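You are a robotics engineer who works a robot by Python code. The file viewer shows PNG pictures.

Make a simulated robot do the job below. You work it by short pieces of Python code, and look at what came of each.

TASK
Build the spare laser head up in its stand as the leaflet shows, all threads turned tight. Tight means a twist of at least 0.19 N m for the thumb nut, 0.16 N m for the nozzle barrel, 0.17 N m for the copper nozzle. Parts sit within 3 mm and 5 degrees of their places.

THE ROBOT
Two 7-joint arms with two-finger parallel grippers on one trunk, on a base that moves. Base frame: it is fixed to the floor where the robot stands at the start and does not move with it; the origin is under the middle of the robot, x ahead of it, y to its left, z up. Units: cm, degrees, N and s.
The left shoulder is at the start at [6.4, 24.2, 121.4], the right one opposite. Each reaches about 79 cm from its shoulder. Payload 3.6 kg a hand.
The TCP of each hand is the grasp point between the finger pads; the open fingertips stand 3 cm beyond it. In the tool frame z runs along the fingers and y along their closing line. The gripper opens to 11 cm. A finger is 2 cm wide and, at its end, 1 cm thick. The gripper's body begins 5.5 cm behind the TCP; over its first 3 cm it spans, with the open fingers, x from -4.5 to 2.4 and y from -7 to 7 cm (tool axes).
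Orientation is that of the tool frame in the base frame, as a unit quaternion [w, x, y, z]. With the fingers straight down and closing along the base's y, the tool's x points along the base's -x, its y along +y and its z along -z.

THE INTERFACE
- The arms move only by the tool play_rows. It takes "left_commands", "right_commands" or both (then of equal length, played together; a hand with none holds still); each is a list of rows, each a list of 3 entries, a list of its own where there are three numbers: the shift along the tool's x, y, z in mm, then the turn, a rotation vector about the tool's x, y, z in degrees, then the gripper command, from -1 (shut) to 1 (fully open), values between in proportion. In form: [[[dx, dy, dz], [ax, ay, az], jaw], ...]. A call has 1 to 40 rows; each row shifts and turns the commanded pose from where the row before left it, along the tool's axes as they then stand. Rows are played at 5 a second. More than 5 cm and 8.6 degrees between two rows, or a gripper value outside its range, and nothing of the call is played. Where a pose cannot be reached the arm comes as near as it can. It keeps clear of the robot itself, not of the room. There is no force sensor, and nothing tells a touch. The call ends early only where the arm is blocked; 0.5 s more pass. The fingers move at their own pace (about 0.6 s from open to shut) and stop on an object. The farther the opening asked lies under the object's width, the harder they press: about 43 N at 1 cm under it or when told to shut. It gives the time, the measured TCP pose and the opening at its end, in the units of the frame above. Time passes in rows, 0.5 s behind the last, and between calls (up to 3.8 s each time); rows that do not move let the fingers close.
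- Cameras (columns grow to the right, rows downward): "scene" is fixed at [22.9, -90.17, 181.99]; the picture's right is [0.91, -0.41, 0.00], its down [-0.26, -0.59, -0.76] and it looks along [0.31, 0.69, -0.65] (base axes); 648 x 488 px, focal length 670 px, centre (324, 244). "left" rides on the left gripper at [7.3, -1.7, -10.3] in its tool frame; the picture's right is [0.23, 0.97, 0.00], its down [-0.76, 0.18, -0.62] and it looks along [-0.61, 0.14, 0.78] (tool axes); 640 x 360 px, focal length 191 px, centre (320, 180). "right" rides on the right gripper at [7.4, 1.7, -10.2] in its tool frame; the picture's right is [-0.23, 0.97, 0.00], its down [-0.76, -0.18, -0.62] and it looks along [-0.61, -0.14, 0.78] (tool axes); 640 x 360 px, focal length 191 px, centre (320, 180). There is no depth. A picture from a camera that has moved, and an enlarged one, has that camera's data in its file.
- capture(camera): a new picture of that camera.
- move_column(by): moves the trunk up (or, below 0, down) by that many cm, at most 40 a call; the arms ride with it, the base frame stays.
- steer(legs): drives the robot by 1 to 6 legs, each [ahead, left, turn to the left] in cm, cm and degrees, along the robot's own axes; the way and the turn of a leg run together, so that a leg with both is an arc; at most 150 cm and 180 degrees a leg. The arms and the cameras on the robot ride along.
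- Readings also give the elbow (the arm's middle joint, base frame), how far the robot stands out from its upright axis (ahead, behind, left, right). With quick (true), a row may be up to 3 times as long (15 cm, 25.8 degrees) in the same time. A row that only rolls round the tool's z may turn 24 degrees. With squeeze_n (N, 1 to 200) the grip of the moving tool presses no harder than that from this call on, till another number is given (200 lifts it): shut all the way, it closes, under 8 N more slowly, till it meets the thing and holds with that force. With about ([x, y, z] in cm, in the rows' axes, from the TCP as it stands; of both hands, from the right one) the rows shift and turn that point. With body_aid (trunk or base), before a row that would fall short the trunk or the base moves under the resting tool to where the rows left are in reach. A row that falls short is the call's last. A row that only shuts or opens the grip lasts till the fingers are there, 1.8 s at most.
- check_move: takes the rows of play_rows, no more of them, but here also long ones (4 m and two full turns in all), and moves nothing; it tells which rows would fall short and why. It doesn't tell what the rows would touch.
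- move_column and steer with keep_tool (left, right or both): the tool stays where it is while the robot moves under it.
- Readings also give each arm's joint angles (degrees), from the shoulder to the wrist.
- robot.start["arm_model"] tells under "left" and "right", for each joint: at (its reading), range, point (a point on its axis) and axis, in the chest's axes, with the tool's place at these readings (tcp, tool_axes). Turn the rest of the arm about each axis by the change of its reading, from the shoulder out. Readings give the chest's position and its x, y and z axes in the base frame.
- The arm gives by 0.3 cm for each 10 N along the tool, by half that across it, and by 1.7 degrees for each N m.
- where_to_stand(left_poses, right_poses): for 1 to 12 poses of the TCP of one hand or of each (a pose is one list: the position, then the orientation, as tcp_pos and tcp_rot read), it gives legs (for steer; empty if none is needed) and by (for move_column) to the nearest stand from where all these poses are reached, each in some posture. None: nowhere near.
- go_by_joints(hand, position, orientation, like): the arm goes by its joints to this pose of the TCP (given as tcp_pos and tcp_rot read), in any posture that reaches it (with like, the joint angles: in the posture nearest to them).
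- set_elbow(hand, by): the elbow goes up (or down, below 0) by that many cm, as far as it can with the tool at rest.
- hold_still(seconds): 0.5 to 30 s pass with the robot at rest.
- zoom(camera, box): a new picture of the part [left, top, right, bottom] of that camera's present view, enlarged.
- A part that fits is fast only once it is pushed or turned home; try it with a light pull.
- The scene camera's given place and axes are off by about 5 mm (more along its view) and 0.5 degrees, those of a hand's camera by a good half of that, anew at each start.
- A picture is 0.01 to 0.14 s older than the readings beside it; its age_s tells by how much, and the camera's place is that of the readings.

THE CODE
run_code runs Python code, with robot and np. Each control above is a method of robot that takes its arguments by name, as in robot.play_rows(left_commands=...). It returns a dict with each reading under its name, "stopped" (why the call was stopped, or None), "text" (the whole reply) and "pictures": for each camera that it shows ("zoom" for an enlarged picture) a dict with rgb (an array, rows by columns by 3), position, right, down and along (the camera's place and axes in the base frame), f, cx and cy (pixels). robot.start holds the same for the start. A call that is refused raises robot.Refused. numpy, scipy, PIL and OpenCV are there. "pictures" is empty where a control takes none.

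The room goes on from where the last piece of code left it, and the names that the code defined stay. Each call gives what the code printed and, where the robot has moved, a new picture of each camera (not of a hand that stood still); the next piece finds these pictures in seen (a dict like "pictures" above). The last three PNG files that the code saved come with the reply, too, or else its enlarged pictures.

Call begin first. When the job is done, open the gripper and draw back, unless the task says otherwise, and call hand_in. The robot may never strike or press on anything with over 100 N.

Request:
begin()

```text
The code runs in /workdir/runs/start0.
time_s: 0.0
left_tcp_pos: [50.75, 9.11, 126.34]
left_tcp_rot: [0.002, -0.001, 1.0, 0.0]
left_opening: 11.01
left_joint angles: [124.0, 17.0, -87.4, 70.4, 163.9, -137.8, 109.9]
left_elbow: [33.69, 30.57, 135.59]
right_tcp_pos: [31.93, -26.01, 123.26]
right_tcp_rot: [-0.001, 0.0, 1.0, 0.001]
right_opening: 10.99
right_joint angles: [124.3, 61.2, -75.8, 124.8, -114.0, 146.1, -166.4]
right_elbow: [21.69, -50.44, 130.19]
trunk travel left (down, up): [-33.0, 43.3]
robot x, y, heading: [-0.05, -0.2, 0.1]
stands out: [56.1, 27.0, 37.2, 56.9]
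chest position: [4.54, -0.05, 121.53]
chest axes: [[0.9925, 0.0, -0.1226], [0.0, 1.0, 0.0001], [0.1226, -0.0001, 0.9925]]
at 0 s; pictures: scene, right, left
```

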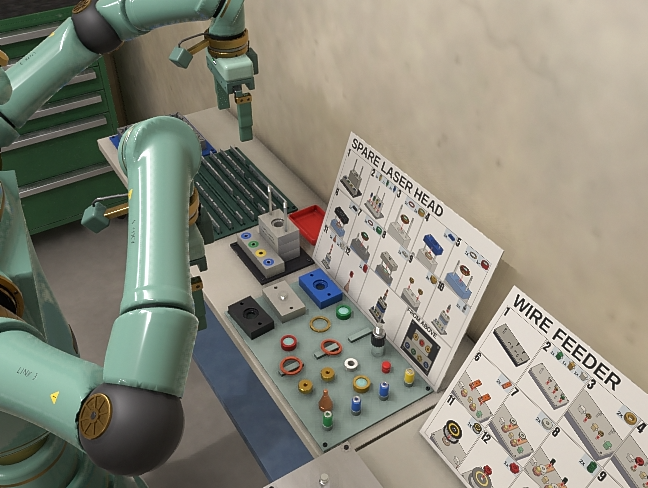

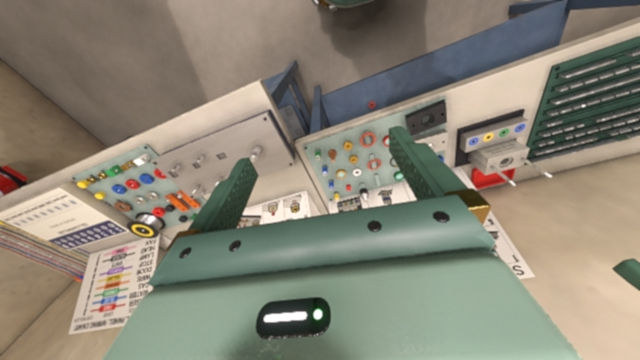

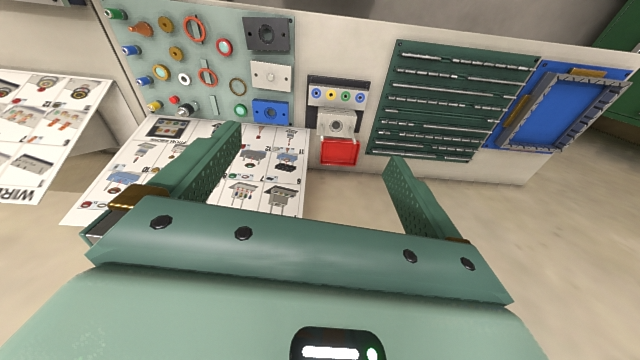

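```python
import json
print(robot.start.keys())
print(robot.start['arm_model'])
for k,v in robot.start['pictures'].items():
    print(k,{a:b for a,b in v.items() if a!='rgb'})
r=robot.zoom(camera='scene',box=[310,120,510,400])
print(r['text'])
r=robot.zoom(camera='scene',box=[215,180,445,460])
```

```text
dict_keys(['stopped', 'text', 'time_s', 'left_tcp_pos', 'left_tcp_rot', 'left_opening', 'left_joint angles', 'left_elbow', 'right_tcp_pos', 'right_tcp_rot', 'right_opening', 'right_joint angles', 'right_elbow', 'trunk travel left (down, up)', 'robot x, y, heading', 'stands out', 'chest position', 'chest axes', 'pictures', 'arm_model'])
{'left': {'at': [123.98, 17.01, -87.38, 70.36, 163.86, -137.82, 109.89], 'range': [[-66.0, 170.0], [-23.0, 147.0], [-147.0, 147.0], [2.0, 144.0], [-164.0, 164.0], [-164.0, 164.0], [-172.0, 172.0]], 'point': [[1.94, 17.38, 0.02], [1.94, 24.18, 0.02], [9.36, 26.92, 5.02], [27.3, 30.53, 17.29], [33.6, 24.88, 21.96], [42.82, 9.19, 29.2], [43.51, 9.17, 23.74]], 'axis': [[0.0, -1.0, 0.0001], [-0.5592, 0.0001, 0.829], [-0.7928, -0.2925, -0.5348], [0.5697, -0.0437, -0.8207], [-0.4705, 0.8014, -0.3693], [-0.8714, 0.2936, 0.393], [-0.1259, 0.0021, 0.992]], 'slides': [False, False, False, False, False, False, False], 'tcp': [45.21, 9.15, 10.35], 'tool_axes': [[-0.992, -0.0025, -0.1259], [-0.0022, 1.0, -0.0024], [0.1259, -0.0021, -0.992]]}, 'right': {'at': [124.29, 61.21, -75.83, 124.84, -113.96, 146.08, -166.39], 'range': [[-66.0, 170.0], [-23.0, 147.0], [-147.0, 147.0], [2.0, 144.0], [-164.0, 164.0], [-164.0, 164.0], [-172.0, 172.0]], 'point': [[1.94, -17.36, 0.02], [1.94, -24.16, 0.02], [5.66, -32.36, 2.57], [15.99, -50.14, 10.49], [20.05, -43.31, 15.99], [24.66, -26.0, 23.9], [25.34, -26.0, 18.45]], 'axis': [[0.0, -1.0, 0.0001], [0.5639, -0.0001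, -0.8259], [0.3977, -0.8764, 0.2717], [-0.7239, -0.1178, 0.6798], [0.2355, 0.884, 0.404], [-0.1409, 0.8416, -0.5214], [0.1226, 0.0, -0.9925]], 'slides': [False, False, False, False, False, False, False], 'tcp': [26.99, -26.0, 5.05], 'tool_axes': [[-0.9925, 0.0001, -0.1226], [0.0001, 1.0, 0.0], [0.1226, 0.0, -0.9925]]}}
scene {'position': array([ 22.9 , -90.17, 181.99]), 'right': array([ 0.9138, -0.4062,  0.    ]), 'down': array([-0.2639, -0.5935, -0.7603]), 'along': array([ 0.3089,  0.6948, -0.6495]), 'f': 670.4, 'cx': 324.0, 'cy': 244.0, 'age_s': 0.032}
right {'position': array([ 24.51, -24.17, 133.49]), 'right': array([ 2.274e-01,  9.738e-01, -9.000e-04]), 'down': array([ 0.7617, -0.1772,  0.6233]), 'along': array([ 0.6068, -0.1424, -0.782 ]), 'f': 190.7, 'cx': 320.0, 'cy': 180.0, 'age_s': 0.027}
left {'position': array([ 43.2 ,   7.42, 136.72]), 'right': array([-0.2314,  0.9729, -0.0041]), 'down': array([0.7593, 0.1832, 0.6245]), 'along': array([ 0.6083,  0.1414, -0.781 ]), 'f': 190.7, 'cx': 320.0, 'cy': 180.0, 'age_s': 0.039}
1.74 times; it has an f, cx and cy of its own
at 0 s; pictures: 002_zoom.png, 003_zoom.png
```

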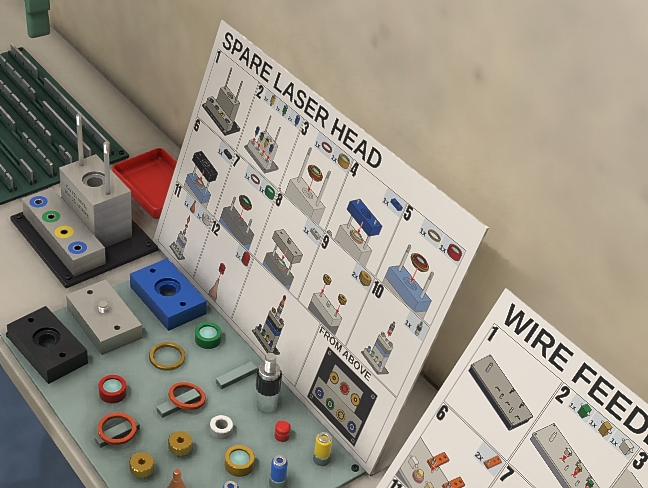

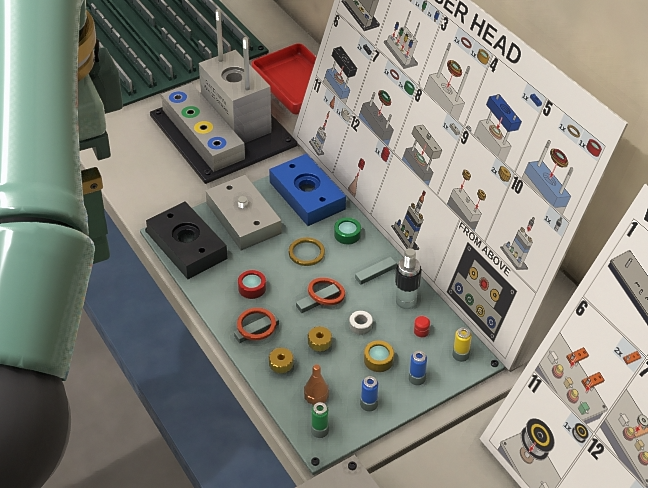

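```python
r=robot.zoom(camera='scene',box=[325,135,425,235])
r=robot.zoom(camera='scene',box=[390,200,500,320])
r=robot.zoom(camera='scene',box=[305,195,405,295])
```

```text
at 0 s; pictures: 004_zoom.png, 005_zoom.png, 006_zoom.png
```

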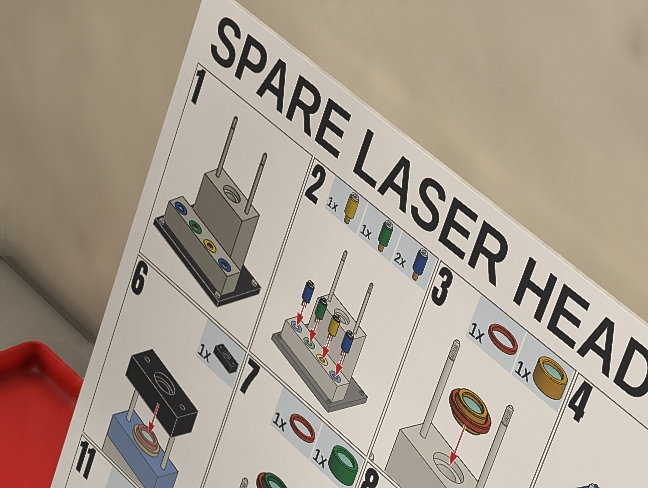

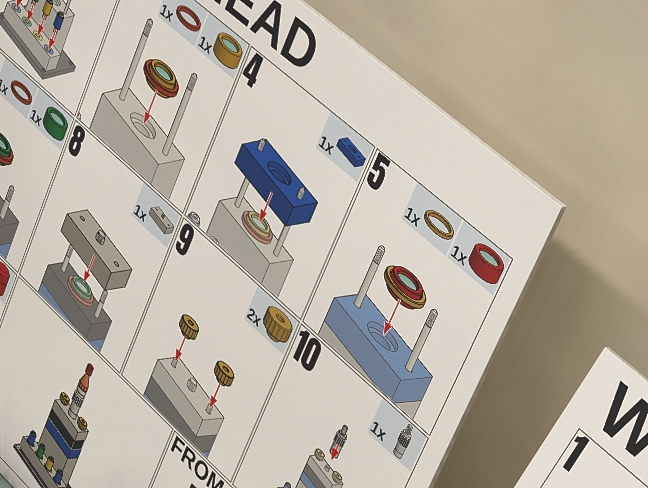

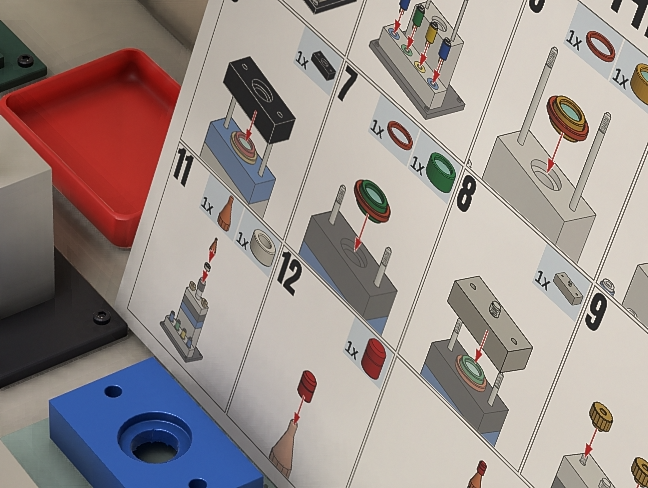

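```python
r=robot.zoom(camera='scene',box=[360,245,470,345])
r=robot.zoom(camera='scene',box=[355,285,465,385])
r=robot.zoom(camera='scene',box=[222,180,332,290])
```

```text
at 0 s; pictures: 007_zoom.png, 008_zoom.png, 009_zoom.png
```

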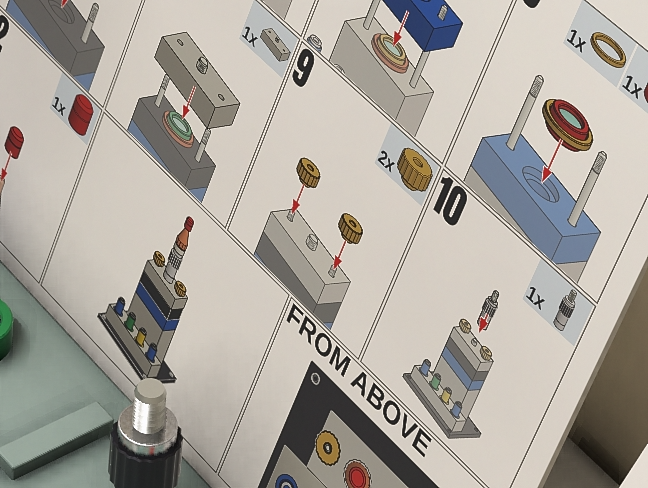

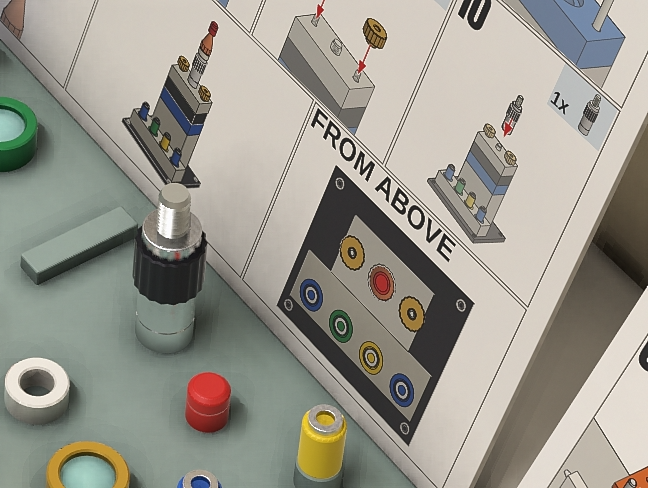

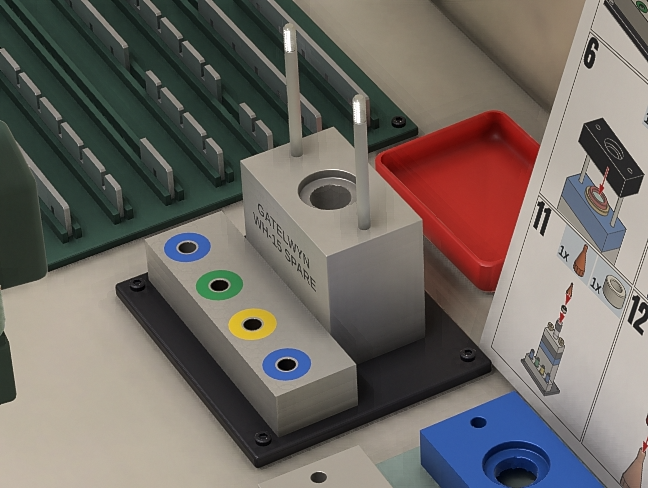

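```python
r=robot.zoom(camera='scene',box=[222,262,362,362])
r=robot.zoom(camera='scene',box=[268,305,388,395])
r=robot.zoom(camera='scene',box=[300,350,420,440])
```

```text
at 0 s; pictures: 010_zoom.png, 011_zoom.png, 012_zoom.png
```

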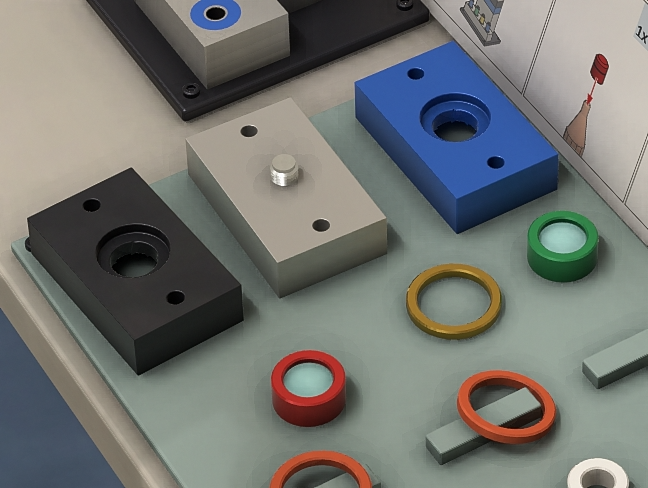

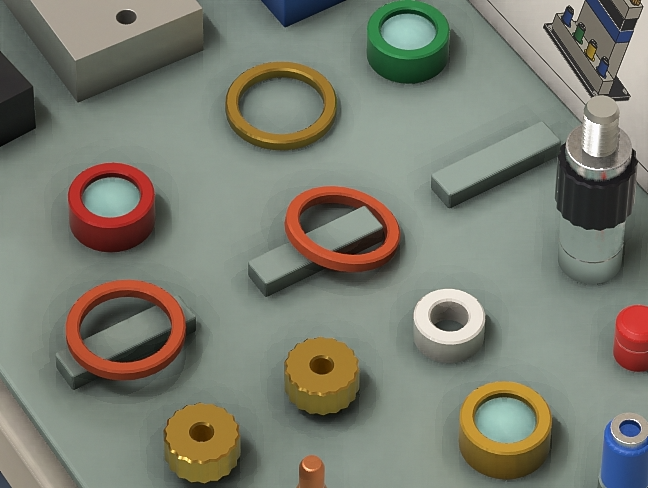

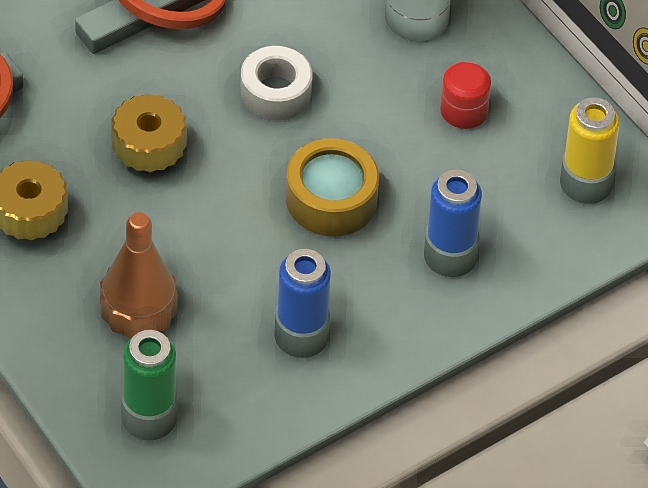

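```python
import time, os
print(os.listdir('.'))
r=robot.zoom(camera='scene',box=[355,160,425,240])
r=robot.zoom(camera='scene',box=[430,240,500,310])
r=robot.zoom(camera='right',box=[300,80,480,215])
```

```text
['now.json', '.link', '.new', '.mark', '.shown', 'printed.txt', 'pics']
at 0 s; pictures: 013_zoom.png, 014_zoom.png, 015_zoom.png
```

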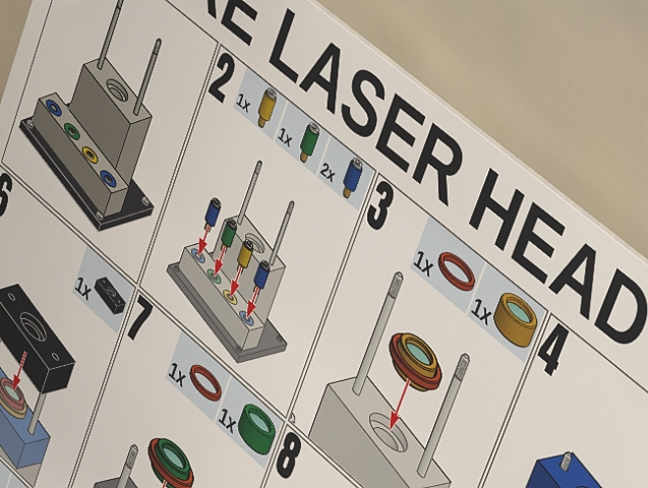

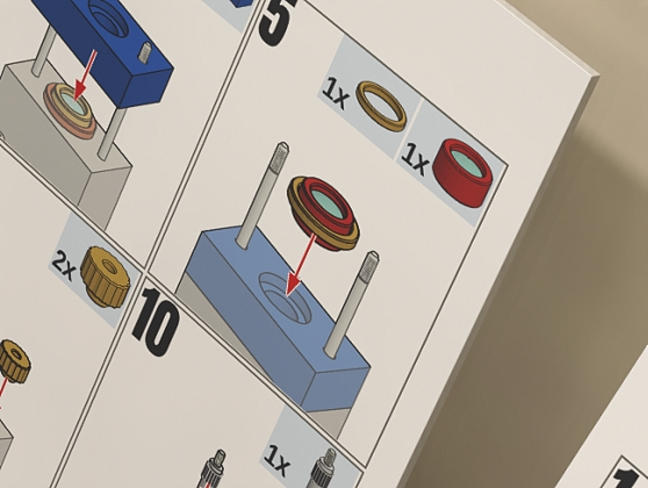

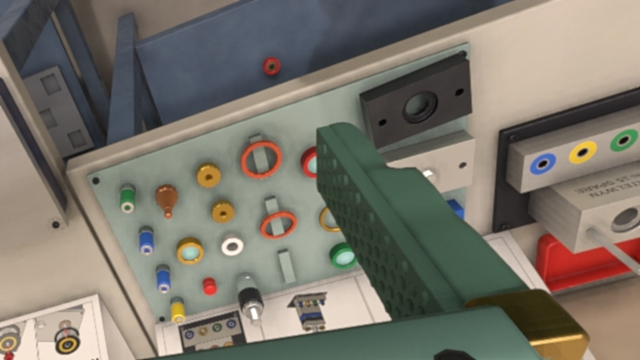

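```python
lib = r'''
import numpy as np, cv2, pickle
from scipy.spatial.transform import Rotation as Rot
from scipy.optimize import least_squares
from PIL import Image, ImageDraw
np.set_printoptions(precision=3,suppress=True,linewidth=150)
def q2R(q): return Rot.from_quat([q[1],q[2],q[3],q[0]]).as_matrix()
def R2q(R):
    q=Rot.from_matrix(R).as_quat(); return [float(q[3]),float(q[0]),float(q[1]),float(q[2])]
def ray(p,uv):
    d=np.array(p['along'])+np.array(p['right'])*(uv[0]-p['cx'])/p['f']+np.array(p['down'])*(uv[1]-p['cy'])/p['f']
    return np.array(p['position'],float), d/np.linalg.norm(d)
def proj(p,P):
    d=np.array(P,float)-p['position']
    z=d@p['along']
    return np.stack([p['cx']+p['f']*(d@p['right'])/z, p['cy']+p['f']*(d@p['down'])/z],-1)
def tri(obs):
    A=np.zeros((3,3));b=np.zeros(3);rs=[]
    for p,uv in obs:
        o,d=ray(p,uv);M=np.eye(3)-np.outer(d,d);A+=M;b+=M@o;rs.append((o,M))
    P=np.linalg.solve(A,b)
    return P,[float(np.linalg.norm(M@(P-o))) for o,M in rs]
def onz(p,uv,z):
    o,d=ray(p,uv);return o+d*(z-o[2])/d[2]
def save(rgb,name):
    Image.fromarray(np.asarray(rgb).astype(np.uint8)).save(name)
'''
open('lib.py','w').write(lib); exec(lib)
zs=robot.zoom(camera='scene',box=[215,180,445,460])['pictures']['zoom']
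zl=robot.zoom(camera='left',box=[90,0,380,170])['pictures']['zoom']
print({a:b for a,b in zl.items() if a!='rgb'}, zl['rgb'].shape)
print({a:b for a,b in zs.items() if a!='rgb'}, zs['rgb'].shape)
print(open('now.json').read()[:1500])
```

```text
{'position': array([ 43.2 ,   7.42, 136.72]), 'right': array([-0.231,  0.973, -0.004]), 'down': array([0.759, 0.183, 0.625]), 'along': array([ 0.608,  0.141, -0.781]), 'f': 403.8, 'cx': 500.0, 'cy': 381.2, 'age_s': 0.039} (360, 640, 3)
{'position': array([ 22.9 , -90.17, 181.99]), 'right': array([ 0.914, -0.406,  0.   ]), 'down': array([-0.264, -0.594, -0.76 ]), 'along': array([ 0.309,  0.695, -0.649]), 'f': 1168.4, 'cx': 313.5, 'cy': 111.5, 'age_s': 0.032} (488, 648, 3)
{"scene": "pics/001_scene", "right": "pics/001_right", "left": "pics/001_left"}
at 0 s; pictures: 016_zoom.png, 017_zoom.png
```

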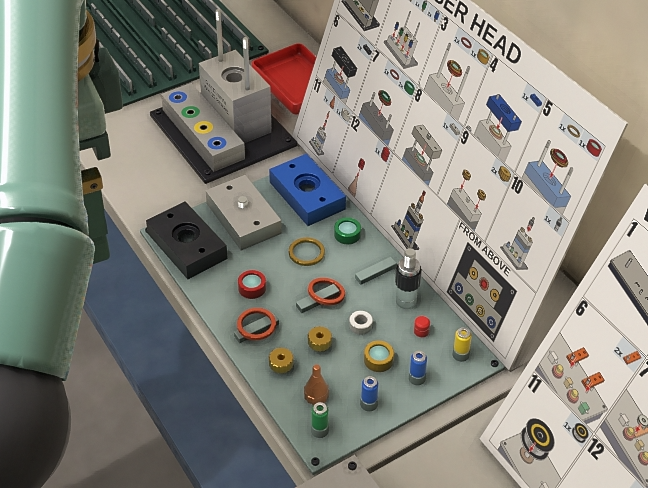

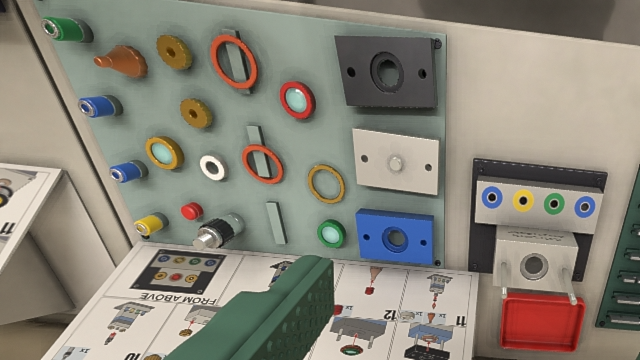

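```python
pts={'sockB1':((178,97),(585,207)),'sockG':((191,112),(554,204)),'sockY':((204,127),(523,201)),'sockB2':((217,143),(492,197)),
'standhole':((235,75),(534,267)),'rod1':((219,11),(574,301)),'rod2':((245,39),(504,295)),
'black':((185,233),(386,72)),'grey':((243,200),(395,164)),'blue':((308,182),(396,239)),
'glens':((348,227),(330,235)),'brass':((307,250),(326,183)),'rlens':((252,280),(294,100)),'or1':((257,323),(233,61)),'or2':((326,291),(262,163)),
'nut1':((281,357),(171,51)),'nut2':((319,335),(193,113)),'cer':((361,318),(209,167)),'ylens':((379,352),(160,152)),'cap':((422,321),(187,211)),
'barrel':((409,252),(198,243)),'noz':((316,367),(98,62)),'fg':((320,407),(50,28)),'fb1':((370,382),(85,106)),'fb2':((419,357),(116,174)),'fy':((464,333),(141,227)),
'screw':((438,264),(437,264))}
P0={}
for k,(a,b) in pts.items():
    P,e=tri([(zs,a),(zl,b)]);P0[k]=P;print(k,P,np.round(e,2))
```

```text
sockB1 [53.548 19.803 88.082] [0.38 0.38]
sockG [54.021 16.219 88.248] [0.38 0.38]
sockY [54.466 12.683 88.472] [0.39 0.39]
sockB2 [54.843  9.189 88.599] [0.38 0.38]
standhole [59.724 15.203 93.124] [0.47 0.47]
rod1 [ 59.309  18.675 100.532] [0.43 0.43]
rod2 [ 60.006  11.758 100.954] [0.5 0.5]
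black [46.458 -3.053 88.326] [0.29 0.29]
grey [53.965 -1.509 89.077] [0.33 0.33]
blue [62.208 -0.968 88.269] [0.37 0.37]
glens [63.698 -8.823 87.723] [0.46 0.46]
brass [58.301 -9.443 86.795] [0.3 0.3]
rlens [ 50.843 -11.951  87.848] [0.31 0.31]
or1 [ 49.112 -17.448  87.696] [0.22 0.22]
or2 [ 57.648 -16.036  87.28 ] [0.35 0.35]
nut1 [ 49.594 -22.734  88.137] [0.24 0.24]
nut2 [ 54.242 -21.783  88.215] [0.33 0.33]
cer [ 59.176 -21.346  88.005] [0.35 0.35]
ylens [ 58.852 -26.065  88.113] [0.31 0.31]
cap [ 64.524 -24.502  88.419] [0.34 0.34]
barrel [ 64.993 -20.191  94.354] [0.43 0.43]
noz [ 51.42  -27.336  91.173] [0.32 0.32]
fg [ 50.041 -31.141  90.404] [0.23 0.23]
fb1 [ 55.6   -30.43   90.341] [0.27 0.27]
fb2 [ 61.377 -29.621  90.264] [0.37 0.37]
fy [ 66.809 -28.789  90.23 ] [0.33 0.33]
screw [79.92   2.136 60.645] [2.91 2.91]
at 0 s; pictures: none, as the robot has not moved
```

```python
def Rdown(yaw):
    return Rot.from_euler('z',yaw,degrees=True).as_matrix()@np.diag([-1.,1,-1])
q=R2q(Rdown(8))
poses=[[66.8,-28.8,91]+q,[50,-31,91]+q,[46.5,-3,90]+q,[63.7,-8.8,89.5]+q,[53.5,19.8,93]+q,[59.7,15.2,96]+q,[59.7,15.2,120]+q,[65,-20,112]+q]
for kw in ({'right_poses':poses},{'left_poses':poses}):
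    try:
        r=robot.where_to_stand(**kw);print(r['text'])
    except Exception as e: print(e)
# table edges
zt=86.3
s=robot.start['pictures']['scene'];L=robot.start['pictures']['left'];Rr=robot.start['pictures']['right']
for uv in [(98,140),(205,275),(310,455),(262,487),(350,445),(438,398)]:
    print(uv,onz(s,uv,zt))
for uv in [(300,8),(640,48),(515,185),(330,170),(140,115),(310,128)]:
    print('L',uv,onz(L,uv,zt))
for uv in [(296,140),(640,14),(262,80),(305,160),(0,195)]:
    print('R',uv,onz(Rr,uv,zt))
print('leaflet top', tri([(s,(352,131)),(L,(300,216))]))
```

```text
legs: [[15.0, 7.5, 0.0], [0.0, 0.0, 15.0]]
by: 0.0
legs: [[7.5, -22.5, 0.0], [0.0, 0.0, -30.0]]
by: 0.0
(98, 140) [30.422 76.133 86.3  ]
(205, 275) [41.697 13.179 86.3  ]
(310, 455) [ 45.16  -34.564  86.3  ]
(262, 487) [ 36.216 -36.667  86.3  ]
(350, 445) [ 51.823 -35.523  86.3  ]
(438, 398) [ 69.769 -33.348  86.3  ]
L (300, 8) [41.239  2.697 86.3  ]
L (640, 48) [30.573 75.485 86.3  ]
L (515, 185) [68.881 82.251 86.3  ]
L (330, 170) [77.662 18.744 86.3  ]
L (140, 115) [ 72.123 -35.328  86.3  ]
L (310, 128) [65.115  9.563 86.3  ]
R (296, 140) [ 46.145 -35.948  86.3  ]
R (640, 14) [36.088 34.402 86.3  ]
R (262, 80) [ 30.394 -38.884  86.3  ]
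R (305, 160) [ 52.86  -35.332  86.3  ]
R (0, 195) [  42.905 -139.677   86.3  ]
leaflet top (array([ 72.776,  10.426, 113.306]), [1.4299600333218934, 1.4299600333219167])
at 0 s; pictures: scene
```

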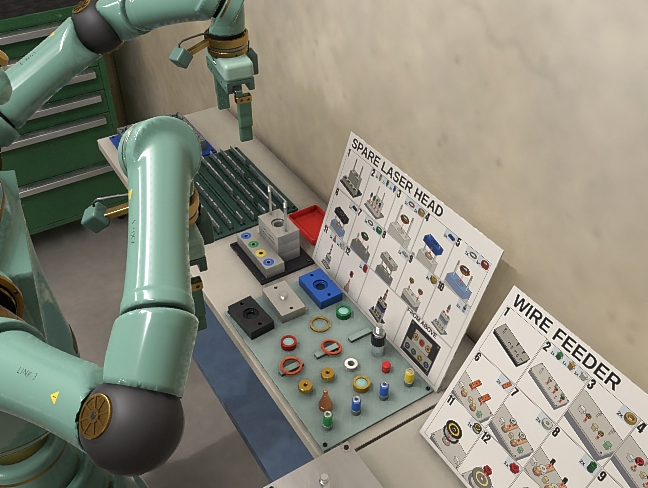

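```python
lib2=r'''
AM=robot.start['arm_model']
def Rdown(yaw):
    return Rot.from_euler('z',yaw,degrees=True).as_matrix()@np.diag([-1.,1,-1])
def fk_chest(hand,q,all=False):
    m=AM[hand];R=np.eye(3);t=np.zeros(3);pts=[];axs=[]
    for i in range(7):
        a=np.array(m['axis'][i]);a=a/np.linalg.norm(a);p=np.array(m['point'][i])
        pts.append(R@p+t);axs.append(R@a)
        Ri=Rot.from_rotvec(a*np.radians(q[i]-m['at'][i])).as_matrix()
        t=R@(p-Ri@p)+t;R=R@Ri
    P=R@np.array(m['tcp'])+t;RR=R@np.array(m['tool_axes']).T
    if all: return P,RR,np.array(pts),np.array(axs)
    return P,RR
def fk(hand,q,ch,all=False):
    C=np.array(ch[1]).T;c=np.array(ch[0])
    o=fk_chest(hand,q,all)
    if all: return C@o[0]+c,C@o[1],o[2]@C.T+c,o[3]@C.T
    return C@o[0]+c,C@o[1]
def ik(hand,P,R,ch,q0,w=0.01,marg=3):
    rg=np.array(AM[hand]['range']);lo=rg[:,0]+marg;hi=rg[:,1]-marg
    def f(q):
        p,r=fk(hand,q,ch)
        return np.r_[p-P,Rot.from_matrix(r@R.T).as_rotvec()*30,w*0.05*(q-q0)]
    s=least_squares(f,np.clip(q0,lo+.01,hi-.01),bounds=(lo,hi))
    return s.x,np.linalg.norm(s.fun[:6])
'''
open('lib2.py','w').write(lib2);exec(lib2)
st=robot.start;ch=(st['chest position'],st['chest axes'])
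for h in('left','right'):
    P,R,pts_,ax=fk(h,st[h+'_joint angles'],ch,True);print(P,R2q(R),st[h+'_tcp_pos']);print(pts_)
for z in (0,10,20,30): print(z,onz(Rr,(345,9),z),onz(Rr,(372,105),z))
robot.zoom(camera='right',box=[260,0,440,110]);
robot.zoom(camera='scene',box=[0,200,300,488]);
```

```text
[ 50.653   9.077 126.259] [0.001475504901706161, -0.0009969948906083197, 0.999997939813283, -0.0009742975226643732] [50.75, 9.11, 126.34]
[[  6.468  17.33  121.314]
 [  6.468  24.13  121.314]
 [ 14.444  26.868 125.371]
 [ 33.752  30.473 135.356]
 [ 40.572  24.815 139.215]
 [ 50.599   9.114 145.261]
 [ 50.613   9.095 139.757]]
[ 31.964 -26.051 123.256] [0.00043709173387204497, 0.00031390840996834053, 0.9999998339459586, 0.00020620470802751572] [31.93, -26.01, 123.26]
[[  6.468 -17.41  121.31 ]
 [  6.468 -24.21  121.31 ]
 [ 10.474 -32.409 123.385]
 [ 21.698 -50.188 129.982]
 [ 26.401 -43.363 134.95 ]
 [ 31.946 -26.059 142.251]
 [ 31.958 -26.057 136.758]]
0 [19.891 -9.82   0.   ] [72.486  0.884  0.   ]
10 [ 20.237 -10.895  10.   ] [68.892 -0.993 10.   ]
20 [ 20.583 -11.97   20.   ] [65.298 -2.869 20.   ]
30 [ 20.929 -13.045  30.   ] [61.704 -4.746 30.   ]
at 0 s; pictures: 021_zoom.png, 022_zoom.png
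```

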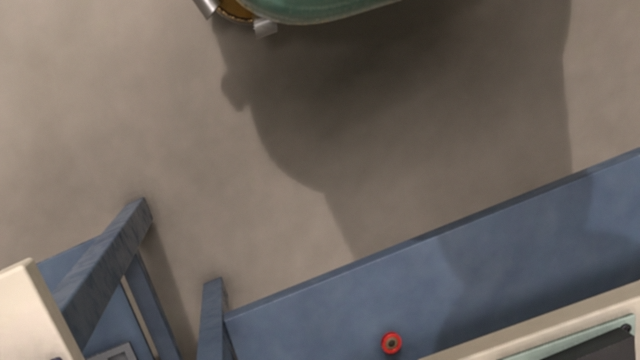

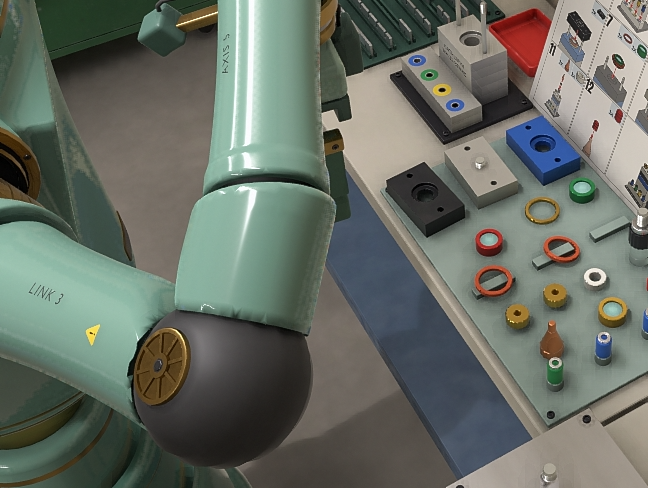

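```python
def chest_at(x,y,h):
    Rz=Rot.from_euler('z',h,degrees=True).as_matrix()
    return (Rz@np.array(st['chest position'])+[x,y,0], (Rz@np.array(st['chest axes']).T).T)
c2=chest_at(9,10,10)
rng=np.random.default_rng(0)
rg=np.array(AM['right']['range'])
for name,P in [('stand',[59.7,15.2,97]),('fy',[66.8,-28.8,91]),('black',[46.5,-3,90]),('top',[59.7,15.2,115])]:
    sols=[]
    for i in range(25):
        q0=rng.uniform(rg[:,0],rg[:,1])
        qq,e=ik('right',np.array(P),Rdown(7.6),c2,q0,w=0.001)
        if e<0.05: 
            el=fk('right',qq,c2,True)[2][3]
            sols.append(np.r_[qq,el])
    print(name);print(np.round(np.array(sorted(sols,key=lambda s:(s[5]>0,s[-1]))),0))
```

```text
stand
[[  61.    3.  -46.   82.  114. -161.  126.   46.   -7.  105.]
 [  76.   12.  -69.   82.  112. -128.  112.   49.  -11.  111.]
 [  61.    3.  -46.   82.  151.  161.  163.   46.   -7.  105.]
 [  97.   14. -100.   82. -118.   96. -139.   51.  -12.  121.]
 [ 109.   10. -118.   82.  -96.   79. -134.   50.  -10.  127.]
 [ 123.   -1. -141.   82.  -63.   59. -139.   48.   -5.  133.]]
fy
[[  48.   13.   31.   75.   55. -156.   32.   42.  -17.  100.]
 [  62.   61.  -59.   75.  107. -104.   45.   39.  -36.  113.]
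 [  67.   62.  -66.   75.  109. -101.   44.   39.  -36.  114.]
 [  83.   64.  -91.   75.  114.  -90.   40.   40.  -36.  117.]
 [ 112.   57. -137.   75.  128.  -70.   31.   42.  -34.  124.]
 [  41.   38.   -4.   75.  161.  141.  121.   39.  -29.  103.]
 [  48.   53.  -31.   75. -161.  120.  147.   38.  -34.  108.]
 [  78.   -8.   83.   75.   75.  108.   81.   49.   -6.  111.]
 [  77.   64.  -82.   75. -124.   94.  166.   40.  -36.  116.]
 [  92.   -7.  105.   75.   65.   88.   87.   50.   -7.  118.]
 [ 101.   -3.  118.   75.   57.   76.   93.   51.   -8.  122.]
 [ -59.  132.   19.   75.  -67.   56.  169.   44.  -31.  128.]
 [ -56.  139.    7.   75.  -49.   50.  163.   45.  -28.  129.]
 [ -56.  144.    1.   75.  -38.   47.  158.   46.  -27.  130.]]
black
[[  51.   48.  -64.  129.  103. -123.  117.   40.  -31.  106.]
 [  80.   51.  -98.  129.   98.  -97.  112.   44.  -31.  115.]
 [ 119.   33. -144.  129.   92.  -54.  108.   48.  -24.  129.]
 [  29.   35.  -38.  129.  156.  161.  169.   34.  -27.   98.]
 [  29.   35.  -38.  129.  156.  161.  169.   34.  -27.   98.]
 [ 119.   33. -144.  129. -117.   54. -100.   48.  -24.  129.]]
top
[[ 104.   12.  -77.   77.  144. -134.  119.   51.  -11.  126.]
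 [ 121.   12. -103.   77.  149. -107.   99.   48.  -11.  134.]
 [ 133.    7. -122.   77.  159.  -92.   84.   46.  -10.  139.]
 [ 124.   11. -108.   77.  -93.  103. -149.   48.  -11.  135.]
 [ 136.    5. -127.   77.  -69.   89. -152.   45.   -9.  140.]
 [ 142.   -0. -138.   77.  -53.   82. -157.   42.   -7.  142.]
 [ 145.   -4. -144.   77.  -45.   79. -160.   41.   -5.  143.]]
at 0 s; pictures: none, as the robot has not moved
```

```python
r=robot.steer(legs=[[9,9,10]])
print(r['text'])
print({k:v for k,v in r.items() if k not in('text','pictures')})
```

```text
time_s: 2.1
left_tcp_pos: [56.45, 27.55, 126.26]
left_tcp_rot: [0.001, -0.087, 0.996, -0.001]
left_opening: 11.01
left_joint angles: [124.0, 17.0, -87.4, 70.3, 163.9, -137.8, 109.8]
left_elbow: [36.1, 45.38, 135.53]
right_tcp_pos: [43.93, -10.54, 123.21]
right_tcp_rot: [-0.001, -0.084, 0.996, 0.0]
right_opening: 10.99
right_joint angles: [124.3, 61.2, -75.9, 124.8, -113.9, 146.1, -166.4]
right_elbow: [37.77, -36.0, 130.08]
trunk travel left (down, up): [-33.0, 43.3]
robot x, y, heading: [8.03, 9.88, 9.8]
stands out: [56.2, 31.3, 37.3, 56.9]
chest position: [12.47, 10.57, 121.65]
chest axes: [[0.9782, 0.1676, -0.1231], [-0.1689, 0.9856, -0.0003], [0.1212, 0.0211, 0.9924]]
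{'stopped': None, 'time_s': 2.1, 'left_tcp_pos': [56.45, 27.55, 126.26], 'left_tcp_rot': [0.001, -0.087, 0.996, -0.001], 'left_opening': 11.01, 'left_joint angles': [124.0, 17.0, -87.4, 70.3, 163.9, -137.8, 109.8], 'left_elbow': [36.1, 45.38, 135.53], 'right_tcp_pos': [43.93, -10.54, 123.21], 'right_tcp_rot': [-0.001, -0.084, 0.996, 0.0], 'right_opening': 10.99, 'right_joint angles': [124.3, 61.2, -75.9, 124.8, -113.9, 146.1, -166.4], 'right_elbow': [37.77, -36.0, 130.08], 'trunk travel left (down, up)': [-33.0, 43.3], 'robot x, y, heading': [8.03, 9.88, 9.8], 'stands out': [56.2, 31.3, 37.3, 56.9], 'chest position': [12.47, 10.57, 121.65], 'chest axes': [[0.9782, 0.1676, -0.1231], [-0.1689, 0.9856, -0.0003], [0.1212, 0.0211, 0.9924]]}
at 2 s; pictures: scene, right, left
```

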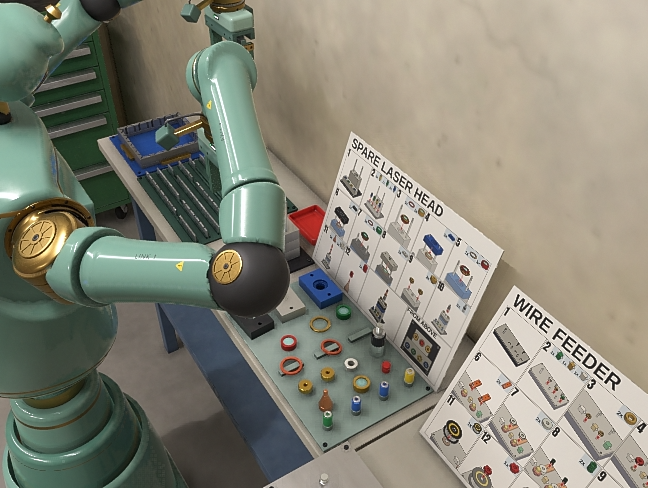

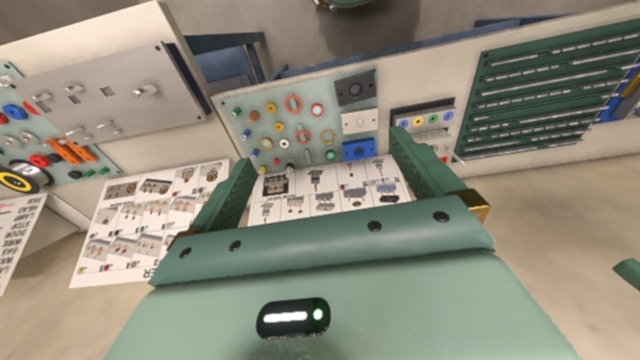

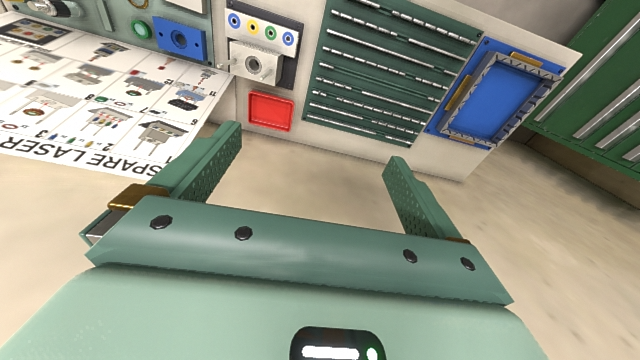

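```python
lib3=r'''
S={'last':None,'cmd':{},'jaw':{'left':1.0,'right':1.0},'log':[]}
def meas(h,r=None):
    r=r or S['last'];return np.array(r[h+'_tcp_pos'],float),q2R(r[h+'_tcp_rot'])
def resync(h):
    S['cmd'][h]=meas(h)
def mkrows(P0,R0,P1,R1,jaw,step=3.0,astep=7.0,n=None):
    rv=Rot.from_matrix(R0.T@R1).as_rotvec()
    ang=np.degrees(np.linalg.norm(rv));d=np.linalg.norm(P1-P0)
    n=n or max(1,int(np.ceil(d/step-1e-6)),int(np.ceil(ang/astep-1e-6)))
    rows=[];R=R0
    for i in range(n):
        dp=R.T@((P1-P0)/n)*10
        rows.append([[float(x) for x in dp],[float(x) for x in np.degrees(rv/n)],float(jaw)])
        R=R@Rot.from_rotvec(rv/n).as_matrix()
    return rows
def adv(P,R,rows):
    for dp,rv,j in rows:
        P=P+R@np.array(dp)/10;R=R@Rot.from_rotvec(np.radians(rv)).as_matrix()
    return P,R
def status(h):
    r=S['last'];P,R=meas(h);Pc,Rc=S['cmd'][h]
    return '%s t=%.1f pos=%s d=%s drot=%s open=%.2f q=%s'%(h,r['time_s'],P,P-Pc,np.degrees(Rot.from_matrix(R@Rc.T).as_rotvec()).round(2),r[h+'_opening'],np.round(r[h+'_joint angles']).astype(int).tolist())
class Stop(Exception): pass
def play(h,rows,verbose=True,**kw):
    for i in range(0,len(rows),40):
        ch=rows[i:i+40]
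        r=robot.play_rows(**{h+'_commands':ch},**kw)
        S['last']=r;S['cmd'][h]=adv(*S['cmd'][h],ch);S['jaw'][h]=ch[-1][2]
        S['log'].append((h,S['cmd'][h],meas(h),r[h+'_joint angles']))
        if r['stopped']:
            print('STOPPED',r['stopped']);print(status(h));print(r['text']);resync(h);raise Stop(r['stopped'])
    if verbose: print(status(h))
    return r
def pathrows(h,wps,jaw=None,step=3.0,astep=7.0):
    P,R=S['cmd'][h];rows=[];jaw=S['jaw'][h] if jaw is None else jaw
    for w in wps:
        P1=np.array(w[0],float);R1=R if w[1] is None else w[1]
        rows+=mkrows(P,R,P1,R1,jaw,step,astep);P,R=P1,R1
    return rows
def goto(h,P=None,R=None,jaw=None,step=3.0,astep=7.0,verbose=True,hold=1,**kw):
    if P is None: P=S['cmd'][h][0]
    rows=pathrows(h,[(P,R)],jaw,step,astep)
    rows+=[[[0,0,0],[0,0,0],rows[-1][2]]]*hold
    return play(h,rows,verbose,**kw)
def path(h,wps,jaw=None,step=3.0,astep=7.0,verbose=True,hold=1,**kw):
    rows=pathrows(h,wps,jaw,step,astep)
    rows+=[[[0,0,0],[0,0,0],rows[-1][2]]]*hold
    return play(h,rows,verbose,**kw)
def rel(h,d,**kw):
    return goto(h,S['cmd'][h][0]+np.array(d,float),**kw)
def check(h,wps):
    r=robot.check_move(**{h+'_commands':pathrows(h,wps,step=15,astep=25)});print(r['text']);return r
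def jw(cm): return float(np.clip(cm/11*2-1,-1,1))
'''
open('lib3.py','w').write(lib3);exec(lib3)
S['last']=r;resync('left');resync('right')
S['cmd']['right']=(S['cmd']['right'][0],Rdown(9.8));S['cmd']['left']=(S['cmd']['left'][0],Rdown(9.9))
check('right',[([56,-15,108],Rdown(7.6))])
t=time.time()
r=goto('right',[56,-15,108],Rdown(7.6));print(time.time()-t, r['pictures'].keys())
for i in range(6):
    r=rel('right',[0,0,0],hold=0)
t=time.time();z=robot.zoom(camera='right',box=[160,0,480,180]);print(time.time()-t)
```

```text
every row is in reach
right t=4.4 pos=[ 56.02 -14.79 108.18] d=[0.02 0.21 0.18] drot=[-0.11 -0.01 -0.03] open=10.99 q=[106, 66, -89, 113, -124, 119, -171]
1.878516674041748 dict_keys([])
right t=4.7 pos=[ 56.03 -14.78 108.17] d=[0.03 0.22 0.17] drot=[-0.12  0.11  0.08] open=10.99 q=[106, 66, -89, 113, -124, 119, -171]
right t=5.0 pos=[ 56.02 -14.78 108.17] d=[0.02 0.22 0.17] drot=[-0.12  0.11  0.08] open=10.99 q=[106, 66, -89, 113, -124, 119, -171]
right t=5.3 pos=[ 56.03 -14.78 108.17] d=[0.03 0.22 0.17] drot=[-0.12  0.11  0.08] open=10.99 q=[106, 66, -89, 113, -124, 119, -171]
right t=5.6 pos=[ 56.03 -14.78 108.17] d=[0.03 0.22 0.17] drot=[-0.12  0.11  0.08] open=10.99 q=[106, 66, -89, 113, -124, 119, -171]
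right t=5.9 pos=[ 56.03 -14.78 108.17] d=[0.03 0.22 0.17] drot=[-0.12  0.11  0.08] open=10.99 q=[106, 66, -89, 113, -124, 119, -171]
right t=6.2 pos=[ 56.03 -14.78 108.17] d=[0.03 0.22 0.17] drot=[-0.12  0.11  0.08] open=10.99 q=[106, 66, -89, 113, -124, 119, -171]
1.2276349067687988
at 6 s; pictures: scene, right, 033_zoom.png
```

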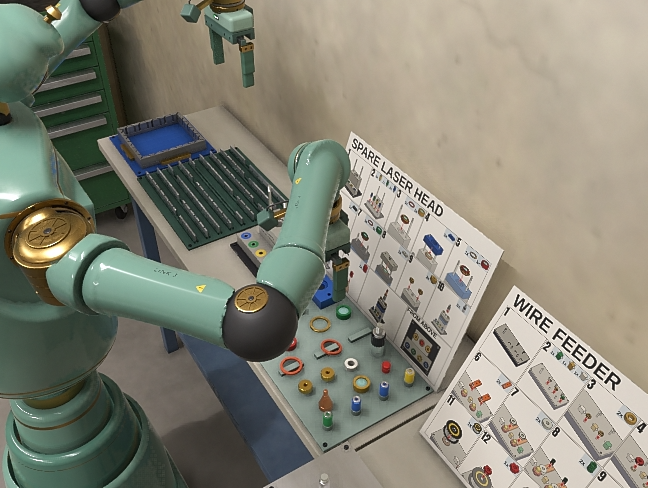

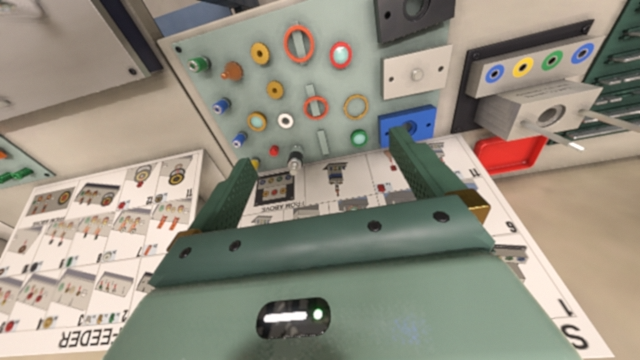

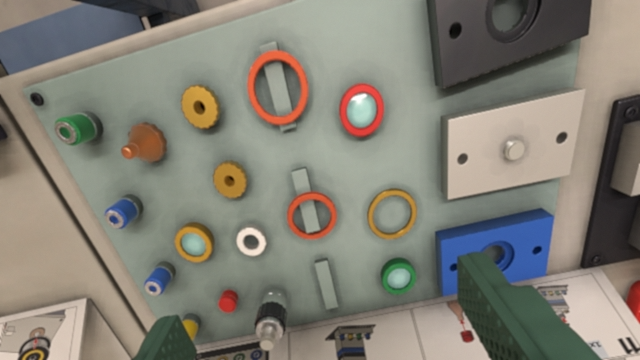

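```python
r=goto('right',[46,-14,124],Rdown(7.6))
chn=(r['chest position'],r['chest axes'])
qq,e=ik('right',np.array([46,-14,124.]),Rdown(7.6),chn,np.array([110,50,-90,110,130,-110,80.]),w=0.002);print(qq,e)
r=robot.go_by_joints(hand='right',position=[46,-14,124],orientation=R2q(Rdown(7.6)),like=[float(x) for x in qq])
print(r['text']);S['last']=r;S['cmd']['right']=(np.array([46,-14,124.]),Rdown(7.6));print(status('right'))
```

```text
right t=8.2 pos=[ 45.9  -14.22 124.28] d=[-0.1  -0.22  0.28] drot=[-0.12  0.11  0.08] open=10.99 q=[145, 66, -100, 120, -109, 139, -173]
[ 167.      61.26  -131.297  123.481  161.    -113.486   91.193] 3.0318758970364863
time_s: 12.5
left_tcp_pos: [56.51, 27.27, 126.24]
left_tcp_rot: [0.001, -0.086, 0.996, -0.001]
left_opening: 11.01
left_joint angles: [123.6, 17.0, -86.9, 70.3, 163.9, -138.4, 110.4]
left_elbow: [36.16, 45.49, 135.21]
right_tcp_pos: [46.08, -14.11, 124.07]
right_tcp_rot: [0.002, -0.066, 0.998, 0.0]
right_opening: 10.99
right_joint angles: [7.5, 135.6, 22.1, 120.3, -71.2, 99.3, -172.1]
right_elbow: [24.14, -33.24, 144.6]
trunk travel left (down, up): [-33.0, 43.3]
robot x, y, heading: [8.01, 9.86, 9.8]
stands out: [56.2, 31.3, 37.2, 53.0]
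chest position: [12.49, 10.54, 121.75]
chest axes: [[0.9783, 0.1674, -0.1224], [-0.1686, 0.9857, 0.0002], [0.1207, 0.0205, 0.9925]]
right t=12.5 pos=[ 46.08 -14.11 124.07] d=[ 0.08 -0.11  0.07] drot=[ 0.02 -0.23 -0.03] open=10.99 q=[8, 136, 22, 120, -71, 99, -172]
at 13 s; pictures: scene, right
```

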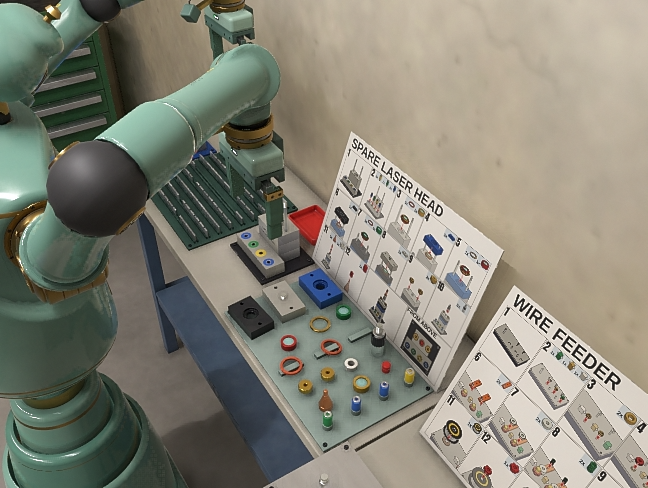

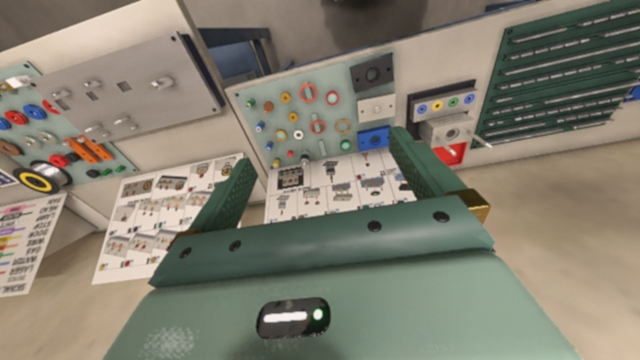

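```python
def best_margin(hand,P,R,ch,fam,n=10,free7=True):
    rg=np.array(AM[hand]['range']);best=None
    for i in range(n):
        q0=np.array([rng.uniform(40,140),rng.uniform(0,90),rng.uniform(-130,-30),90,120*fam,-110*fam,70 if fam>0 else -140])
        def f(q):
            p,r=fk(hand,q,ch)
            m=np.minimum(q-rg[:,0],rg[:,1]-q)
            return np.r_[p-P,Rot.from_matrix(r@R.T).as_rotvec()*30,0.3*np.exp(-m/15)]
        s=least_squares(f,q0,max_nfev=40)
        e=np.linalg.norm(s.fun[:6]);m=np.minimum(s.x-rg[:,0],rg[:,1]-s.x).min()
        if e<0.2 and s.x[5]*fam<0 and (best is None or m>best[0]): best=(m,s.x)
    return best
chn=(np.array(r['chest position']),r['chest axes'])
for dz in (0,8):
  for name,P in [('stand',[59.7,15.2,97]),('sock',[53.5,19.8,94]),('fy',[66.8,-28.8,91]),('fyhi',[66.8,-28.8,105]),('black',[46.5,-3,90]),('blackhi',[48,-3,108]),('fg',[50,-31,91]),('top',[59.7,15.2,120]),('mid',[57,-8,118])]:
    b=best_margin('right',np.array(P),Rdown(7.6),(chn[0]+[0,0,dz],chn[1]),1,n=2)
    print(dz,name,None if b is None else (round(b[0]),np.round(b[1]), fk('right',b[1],(chn[0]+[0,0,dz],chn[1]),True)[2][3].round()))
```

```text
0 stand (36, array([  88.,   13.,  -87.,   78.,  116., -108.,  102.]), array([ 49., -12., 117.]))
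0 sock (30, array([  85.,    7.,  -89.,   83.,  111., -106.,  112.]), array([ 49.,  -9., 115.]))
0 fy (57, array([  65.,   59.,  -62.,   71.,  107., -103.,   43.]), array([ 39., -35., 113.]))
0 fyhi (37, array([  94.,   64.,  -81.,   76.,  127., -118.,   54.]), array([ 39., -37., 121.]))
0 black (18, array([  71.,   50.,  -87.,  126.,   99., -104.,  111.]), array([ 42., -31., 112.]))
0 blackhi (16, array([ 117.,   51., -101.,  128.,  135., -104.,  110.]), array([ 43., -31., 128.]))
0 fg (31, array([ 43.,  91., -59., 113., 105., -82.,  49.]), array([ 26., -43., 121.]))
0 top (13, array([ 114.,    9.,  -83.,   68.,  151., -133.,  113.]), array([ 48., -10., 131.]))
0 mid (12, array([ 131.,   50., -107.,  103.,  152., -117.,   92.]), array([ 41., -32., 133.]))
8 stand (34, array([  79.,   11.,  -87.,   73.,  104., -101.,   96.]), array([ 48., -11., 120.]))
8 sock (28, array([  74.,    5.,  -89.,   77.,   99., -100.,  106.]), array([ 47.,  -8., 117.]))
8 fy (60, array([ 55.,  52., -55.,  62.,  97., -94.,  35.]), array([ 39., -33., 117.]))
8 fyhi (48, array([  76.,   62.,  -69.,   75.,  116., -109.,   48.]), array([ 39., -36., 125.]))
8 black (26, array([  54.,   47.,  -81.,  118.,   85., -100.,  103.]), array([ 39., -31., 114.]))
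8 blackhi (15, array([  96.,   51.,  -94.,  129.,  119., -105.,  113.]), array([ 44., -32., 129.]))
8 fg (39, array([ 38.,  83., -63., 105.,  94., -71.,  46.]), array([ 28., -42., 125.]))
8 top (26, array([ 105.,   12.,  -84.,   76.,  138., -124.,  110.]), array([ 49., -11., 134.]))
8 mid (26, array([ 115.,   54.,  -99.,  109.,  138., -112.,   93.]), array([ 42., -33., 136.]))
at 13 s; pictures: none, as the robot has not moved
```

```python
r=robot.move_column(by=8);S['last']=r;resync('left');resync('right');print(r['text'])
chn=(np.array(r['chest position']),r['chest axes'])
q_now=np.array(r['right_joint angles'])
for P in ([52,-20,124],[52,-25,122],[50,-30,122]):
    b=best_margin('right',np.array(P),Rdown(7.6),chn,1,n=2);print(P,b)
    print(np.array([fk('right',q_now+(b[1]-q_now)*t,chn)[0] for t in np.linspace(0,1,9)]).round(0).tolist())
```

```text
time_s: 14.0
left_tcp_pos: [56.51, 27.28, 134.19]
left_tcp_rot: [0.001, -0.087, 0.996, -0.001]
left_opening: 11.01
left_joint angles: [124.1, 14.3, -95.8, 63.7, 163.8, -131.5, 99.5]
left_elbow: [33.96, 43.47, 145.04]
right_tcp_pos: [45.99, -14.04, 132.0]
right_tcp_rot: [0.001, -0.066, 0.998, 0.0]
right_opening: 10.99
right_joint angles: [-1.0, 134.6, 25.8, 116.9, -74.0, 100.6, -172.1]
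right_elbow: [24.53, -33.42, 151.84]
trunk travel left (down, up): [-41.0, 35.3]
robot x, y, heading: [8.02, 9.86, 9.8]
stands out: [56.2, 31.3, 36.0, 53.4]
chest position: [10.62, 10.2, 129.64]
chest axes: [[0.9834, 0.1682, -0.0683], [-0.1686, 0.9857, 0.0001], [0.0673, 0.0114, 0.9977]]
[52, -20, 124] (np.float64(12.697794382590814), array([ 136.398,   70.596, -114.822,  111.912,  151.302, -123.693,   84.997]))
[[46.0, -14.0, 132.0], [48.0, -12.0, 136.0], [52.0, -15.0, 144.0], [57.0, -23.0, 149.0], [62.0, -30.0, 146.0], [66.0, -30.0, 137.0], [65.0, -25.0, 128.0], [59.0, -20.0, 124.0], [52.0, -20.0, 124.0]]
[52, -25, 122] (np.float64(18.465385281913314), array([ -14.953,  110.04 ,   27.339,  110.562,  145.535, -109.477,   65.888]))
[[46.0, -14.0, 132.0], [48.0, -6.0, 134.0], [51.0, -1.0, 139.0], [57.0, -1.0, 145.0], [64.0, -7.0, 146.0], [68.0, -15.0, 141.0], [66.0, -21.0, 133.0], [60.0, -24.0, 126.0], [52.0, -25.0, 122.0]]
[50, -30, 122] (np.float64(18.460928761819787), array([   8.14 ,  108.55 ,    3.152,  110.422,  145.539, -110.094,   58.004]))
[[46.0, -14.0, 132.0], [48.0, -7.0, 134.0], [52.0, -3.0, 140.0], [58.0, -5.0, 146.0], [64.0, -13.0, 147.0], [67.0, -22.0, 142.0], [65.0, -28.0, 134.0], [58.0, -30.0, 126.0], [50.0, -30.0, 122.0]]
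at 14 s; pictures: scene, right, left
```

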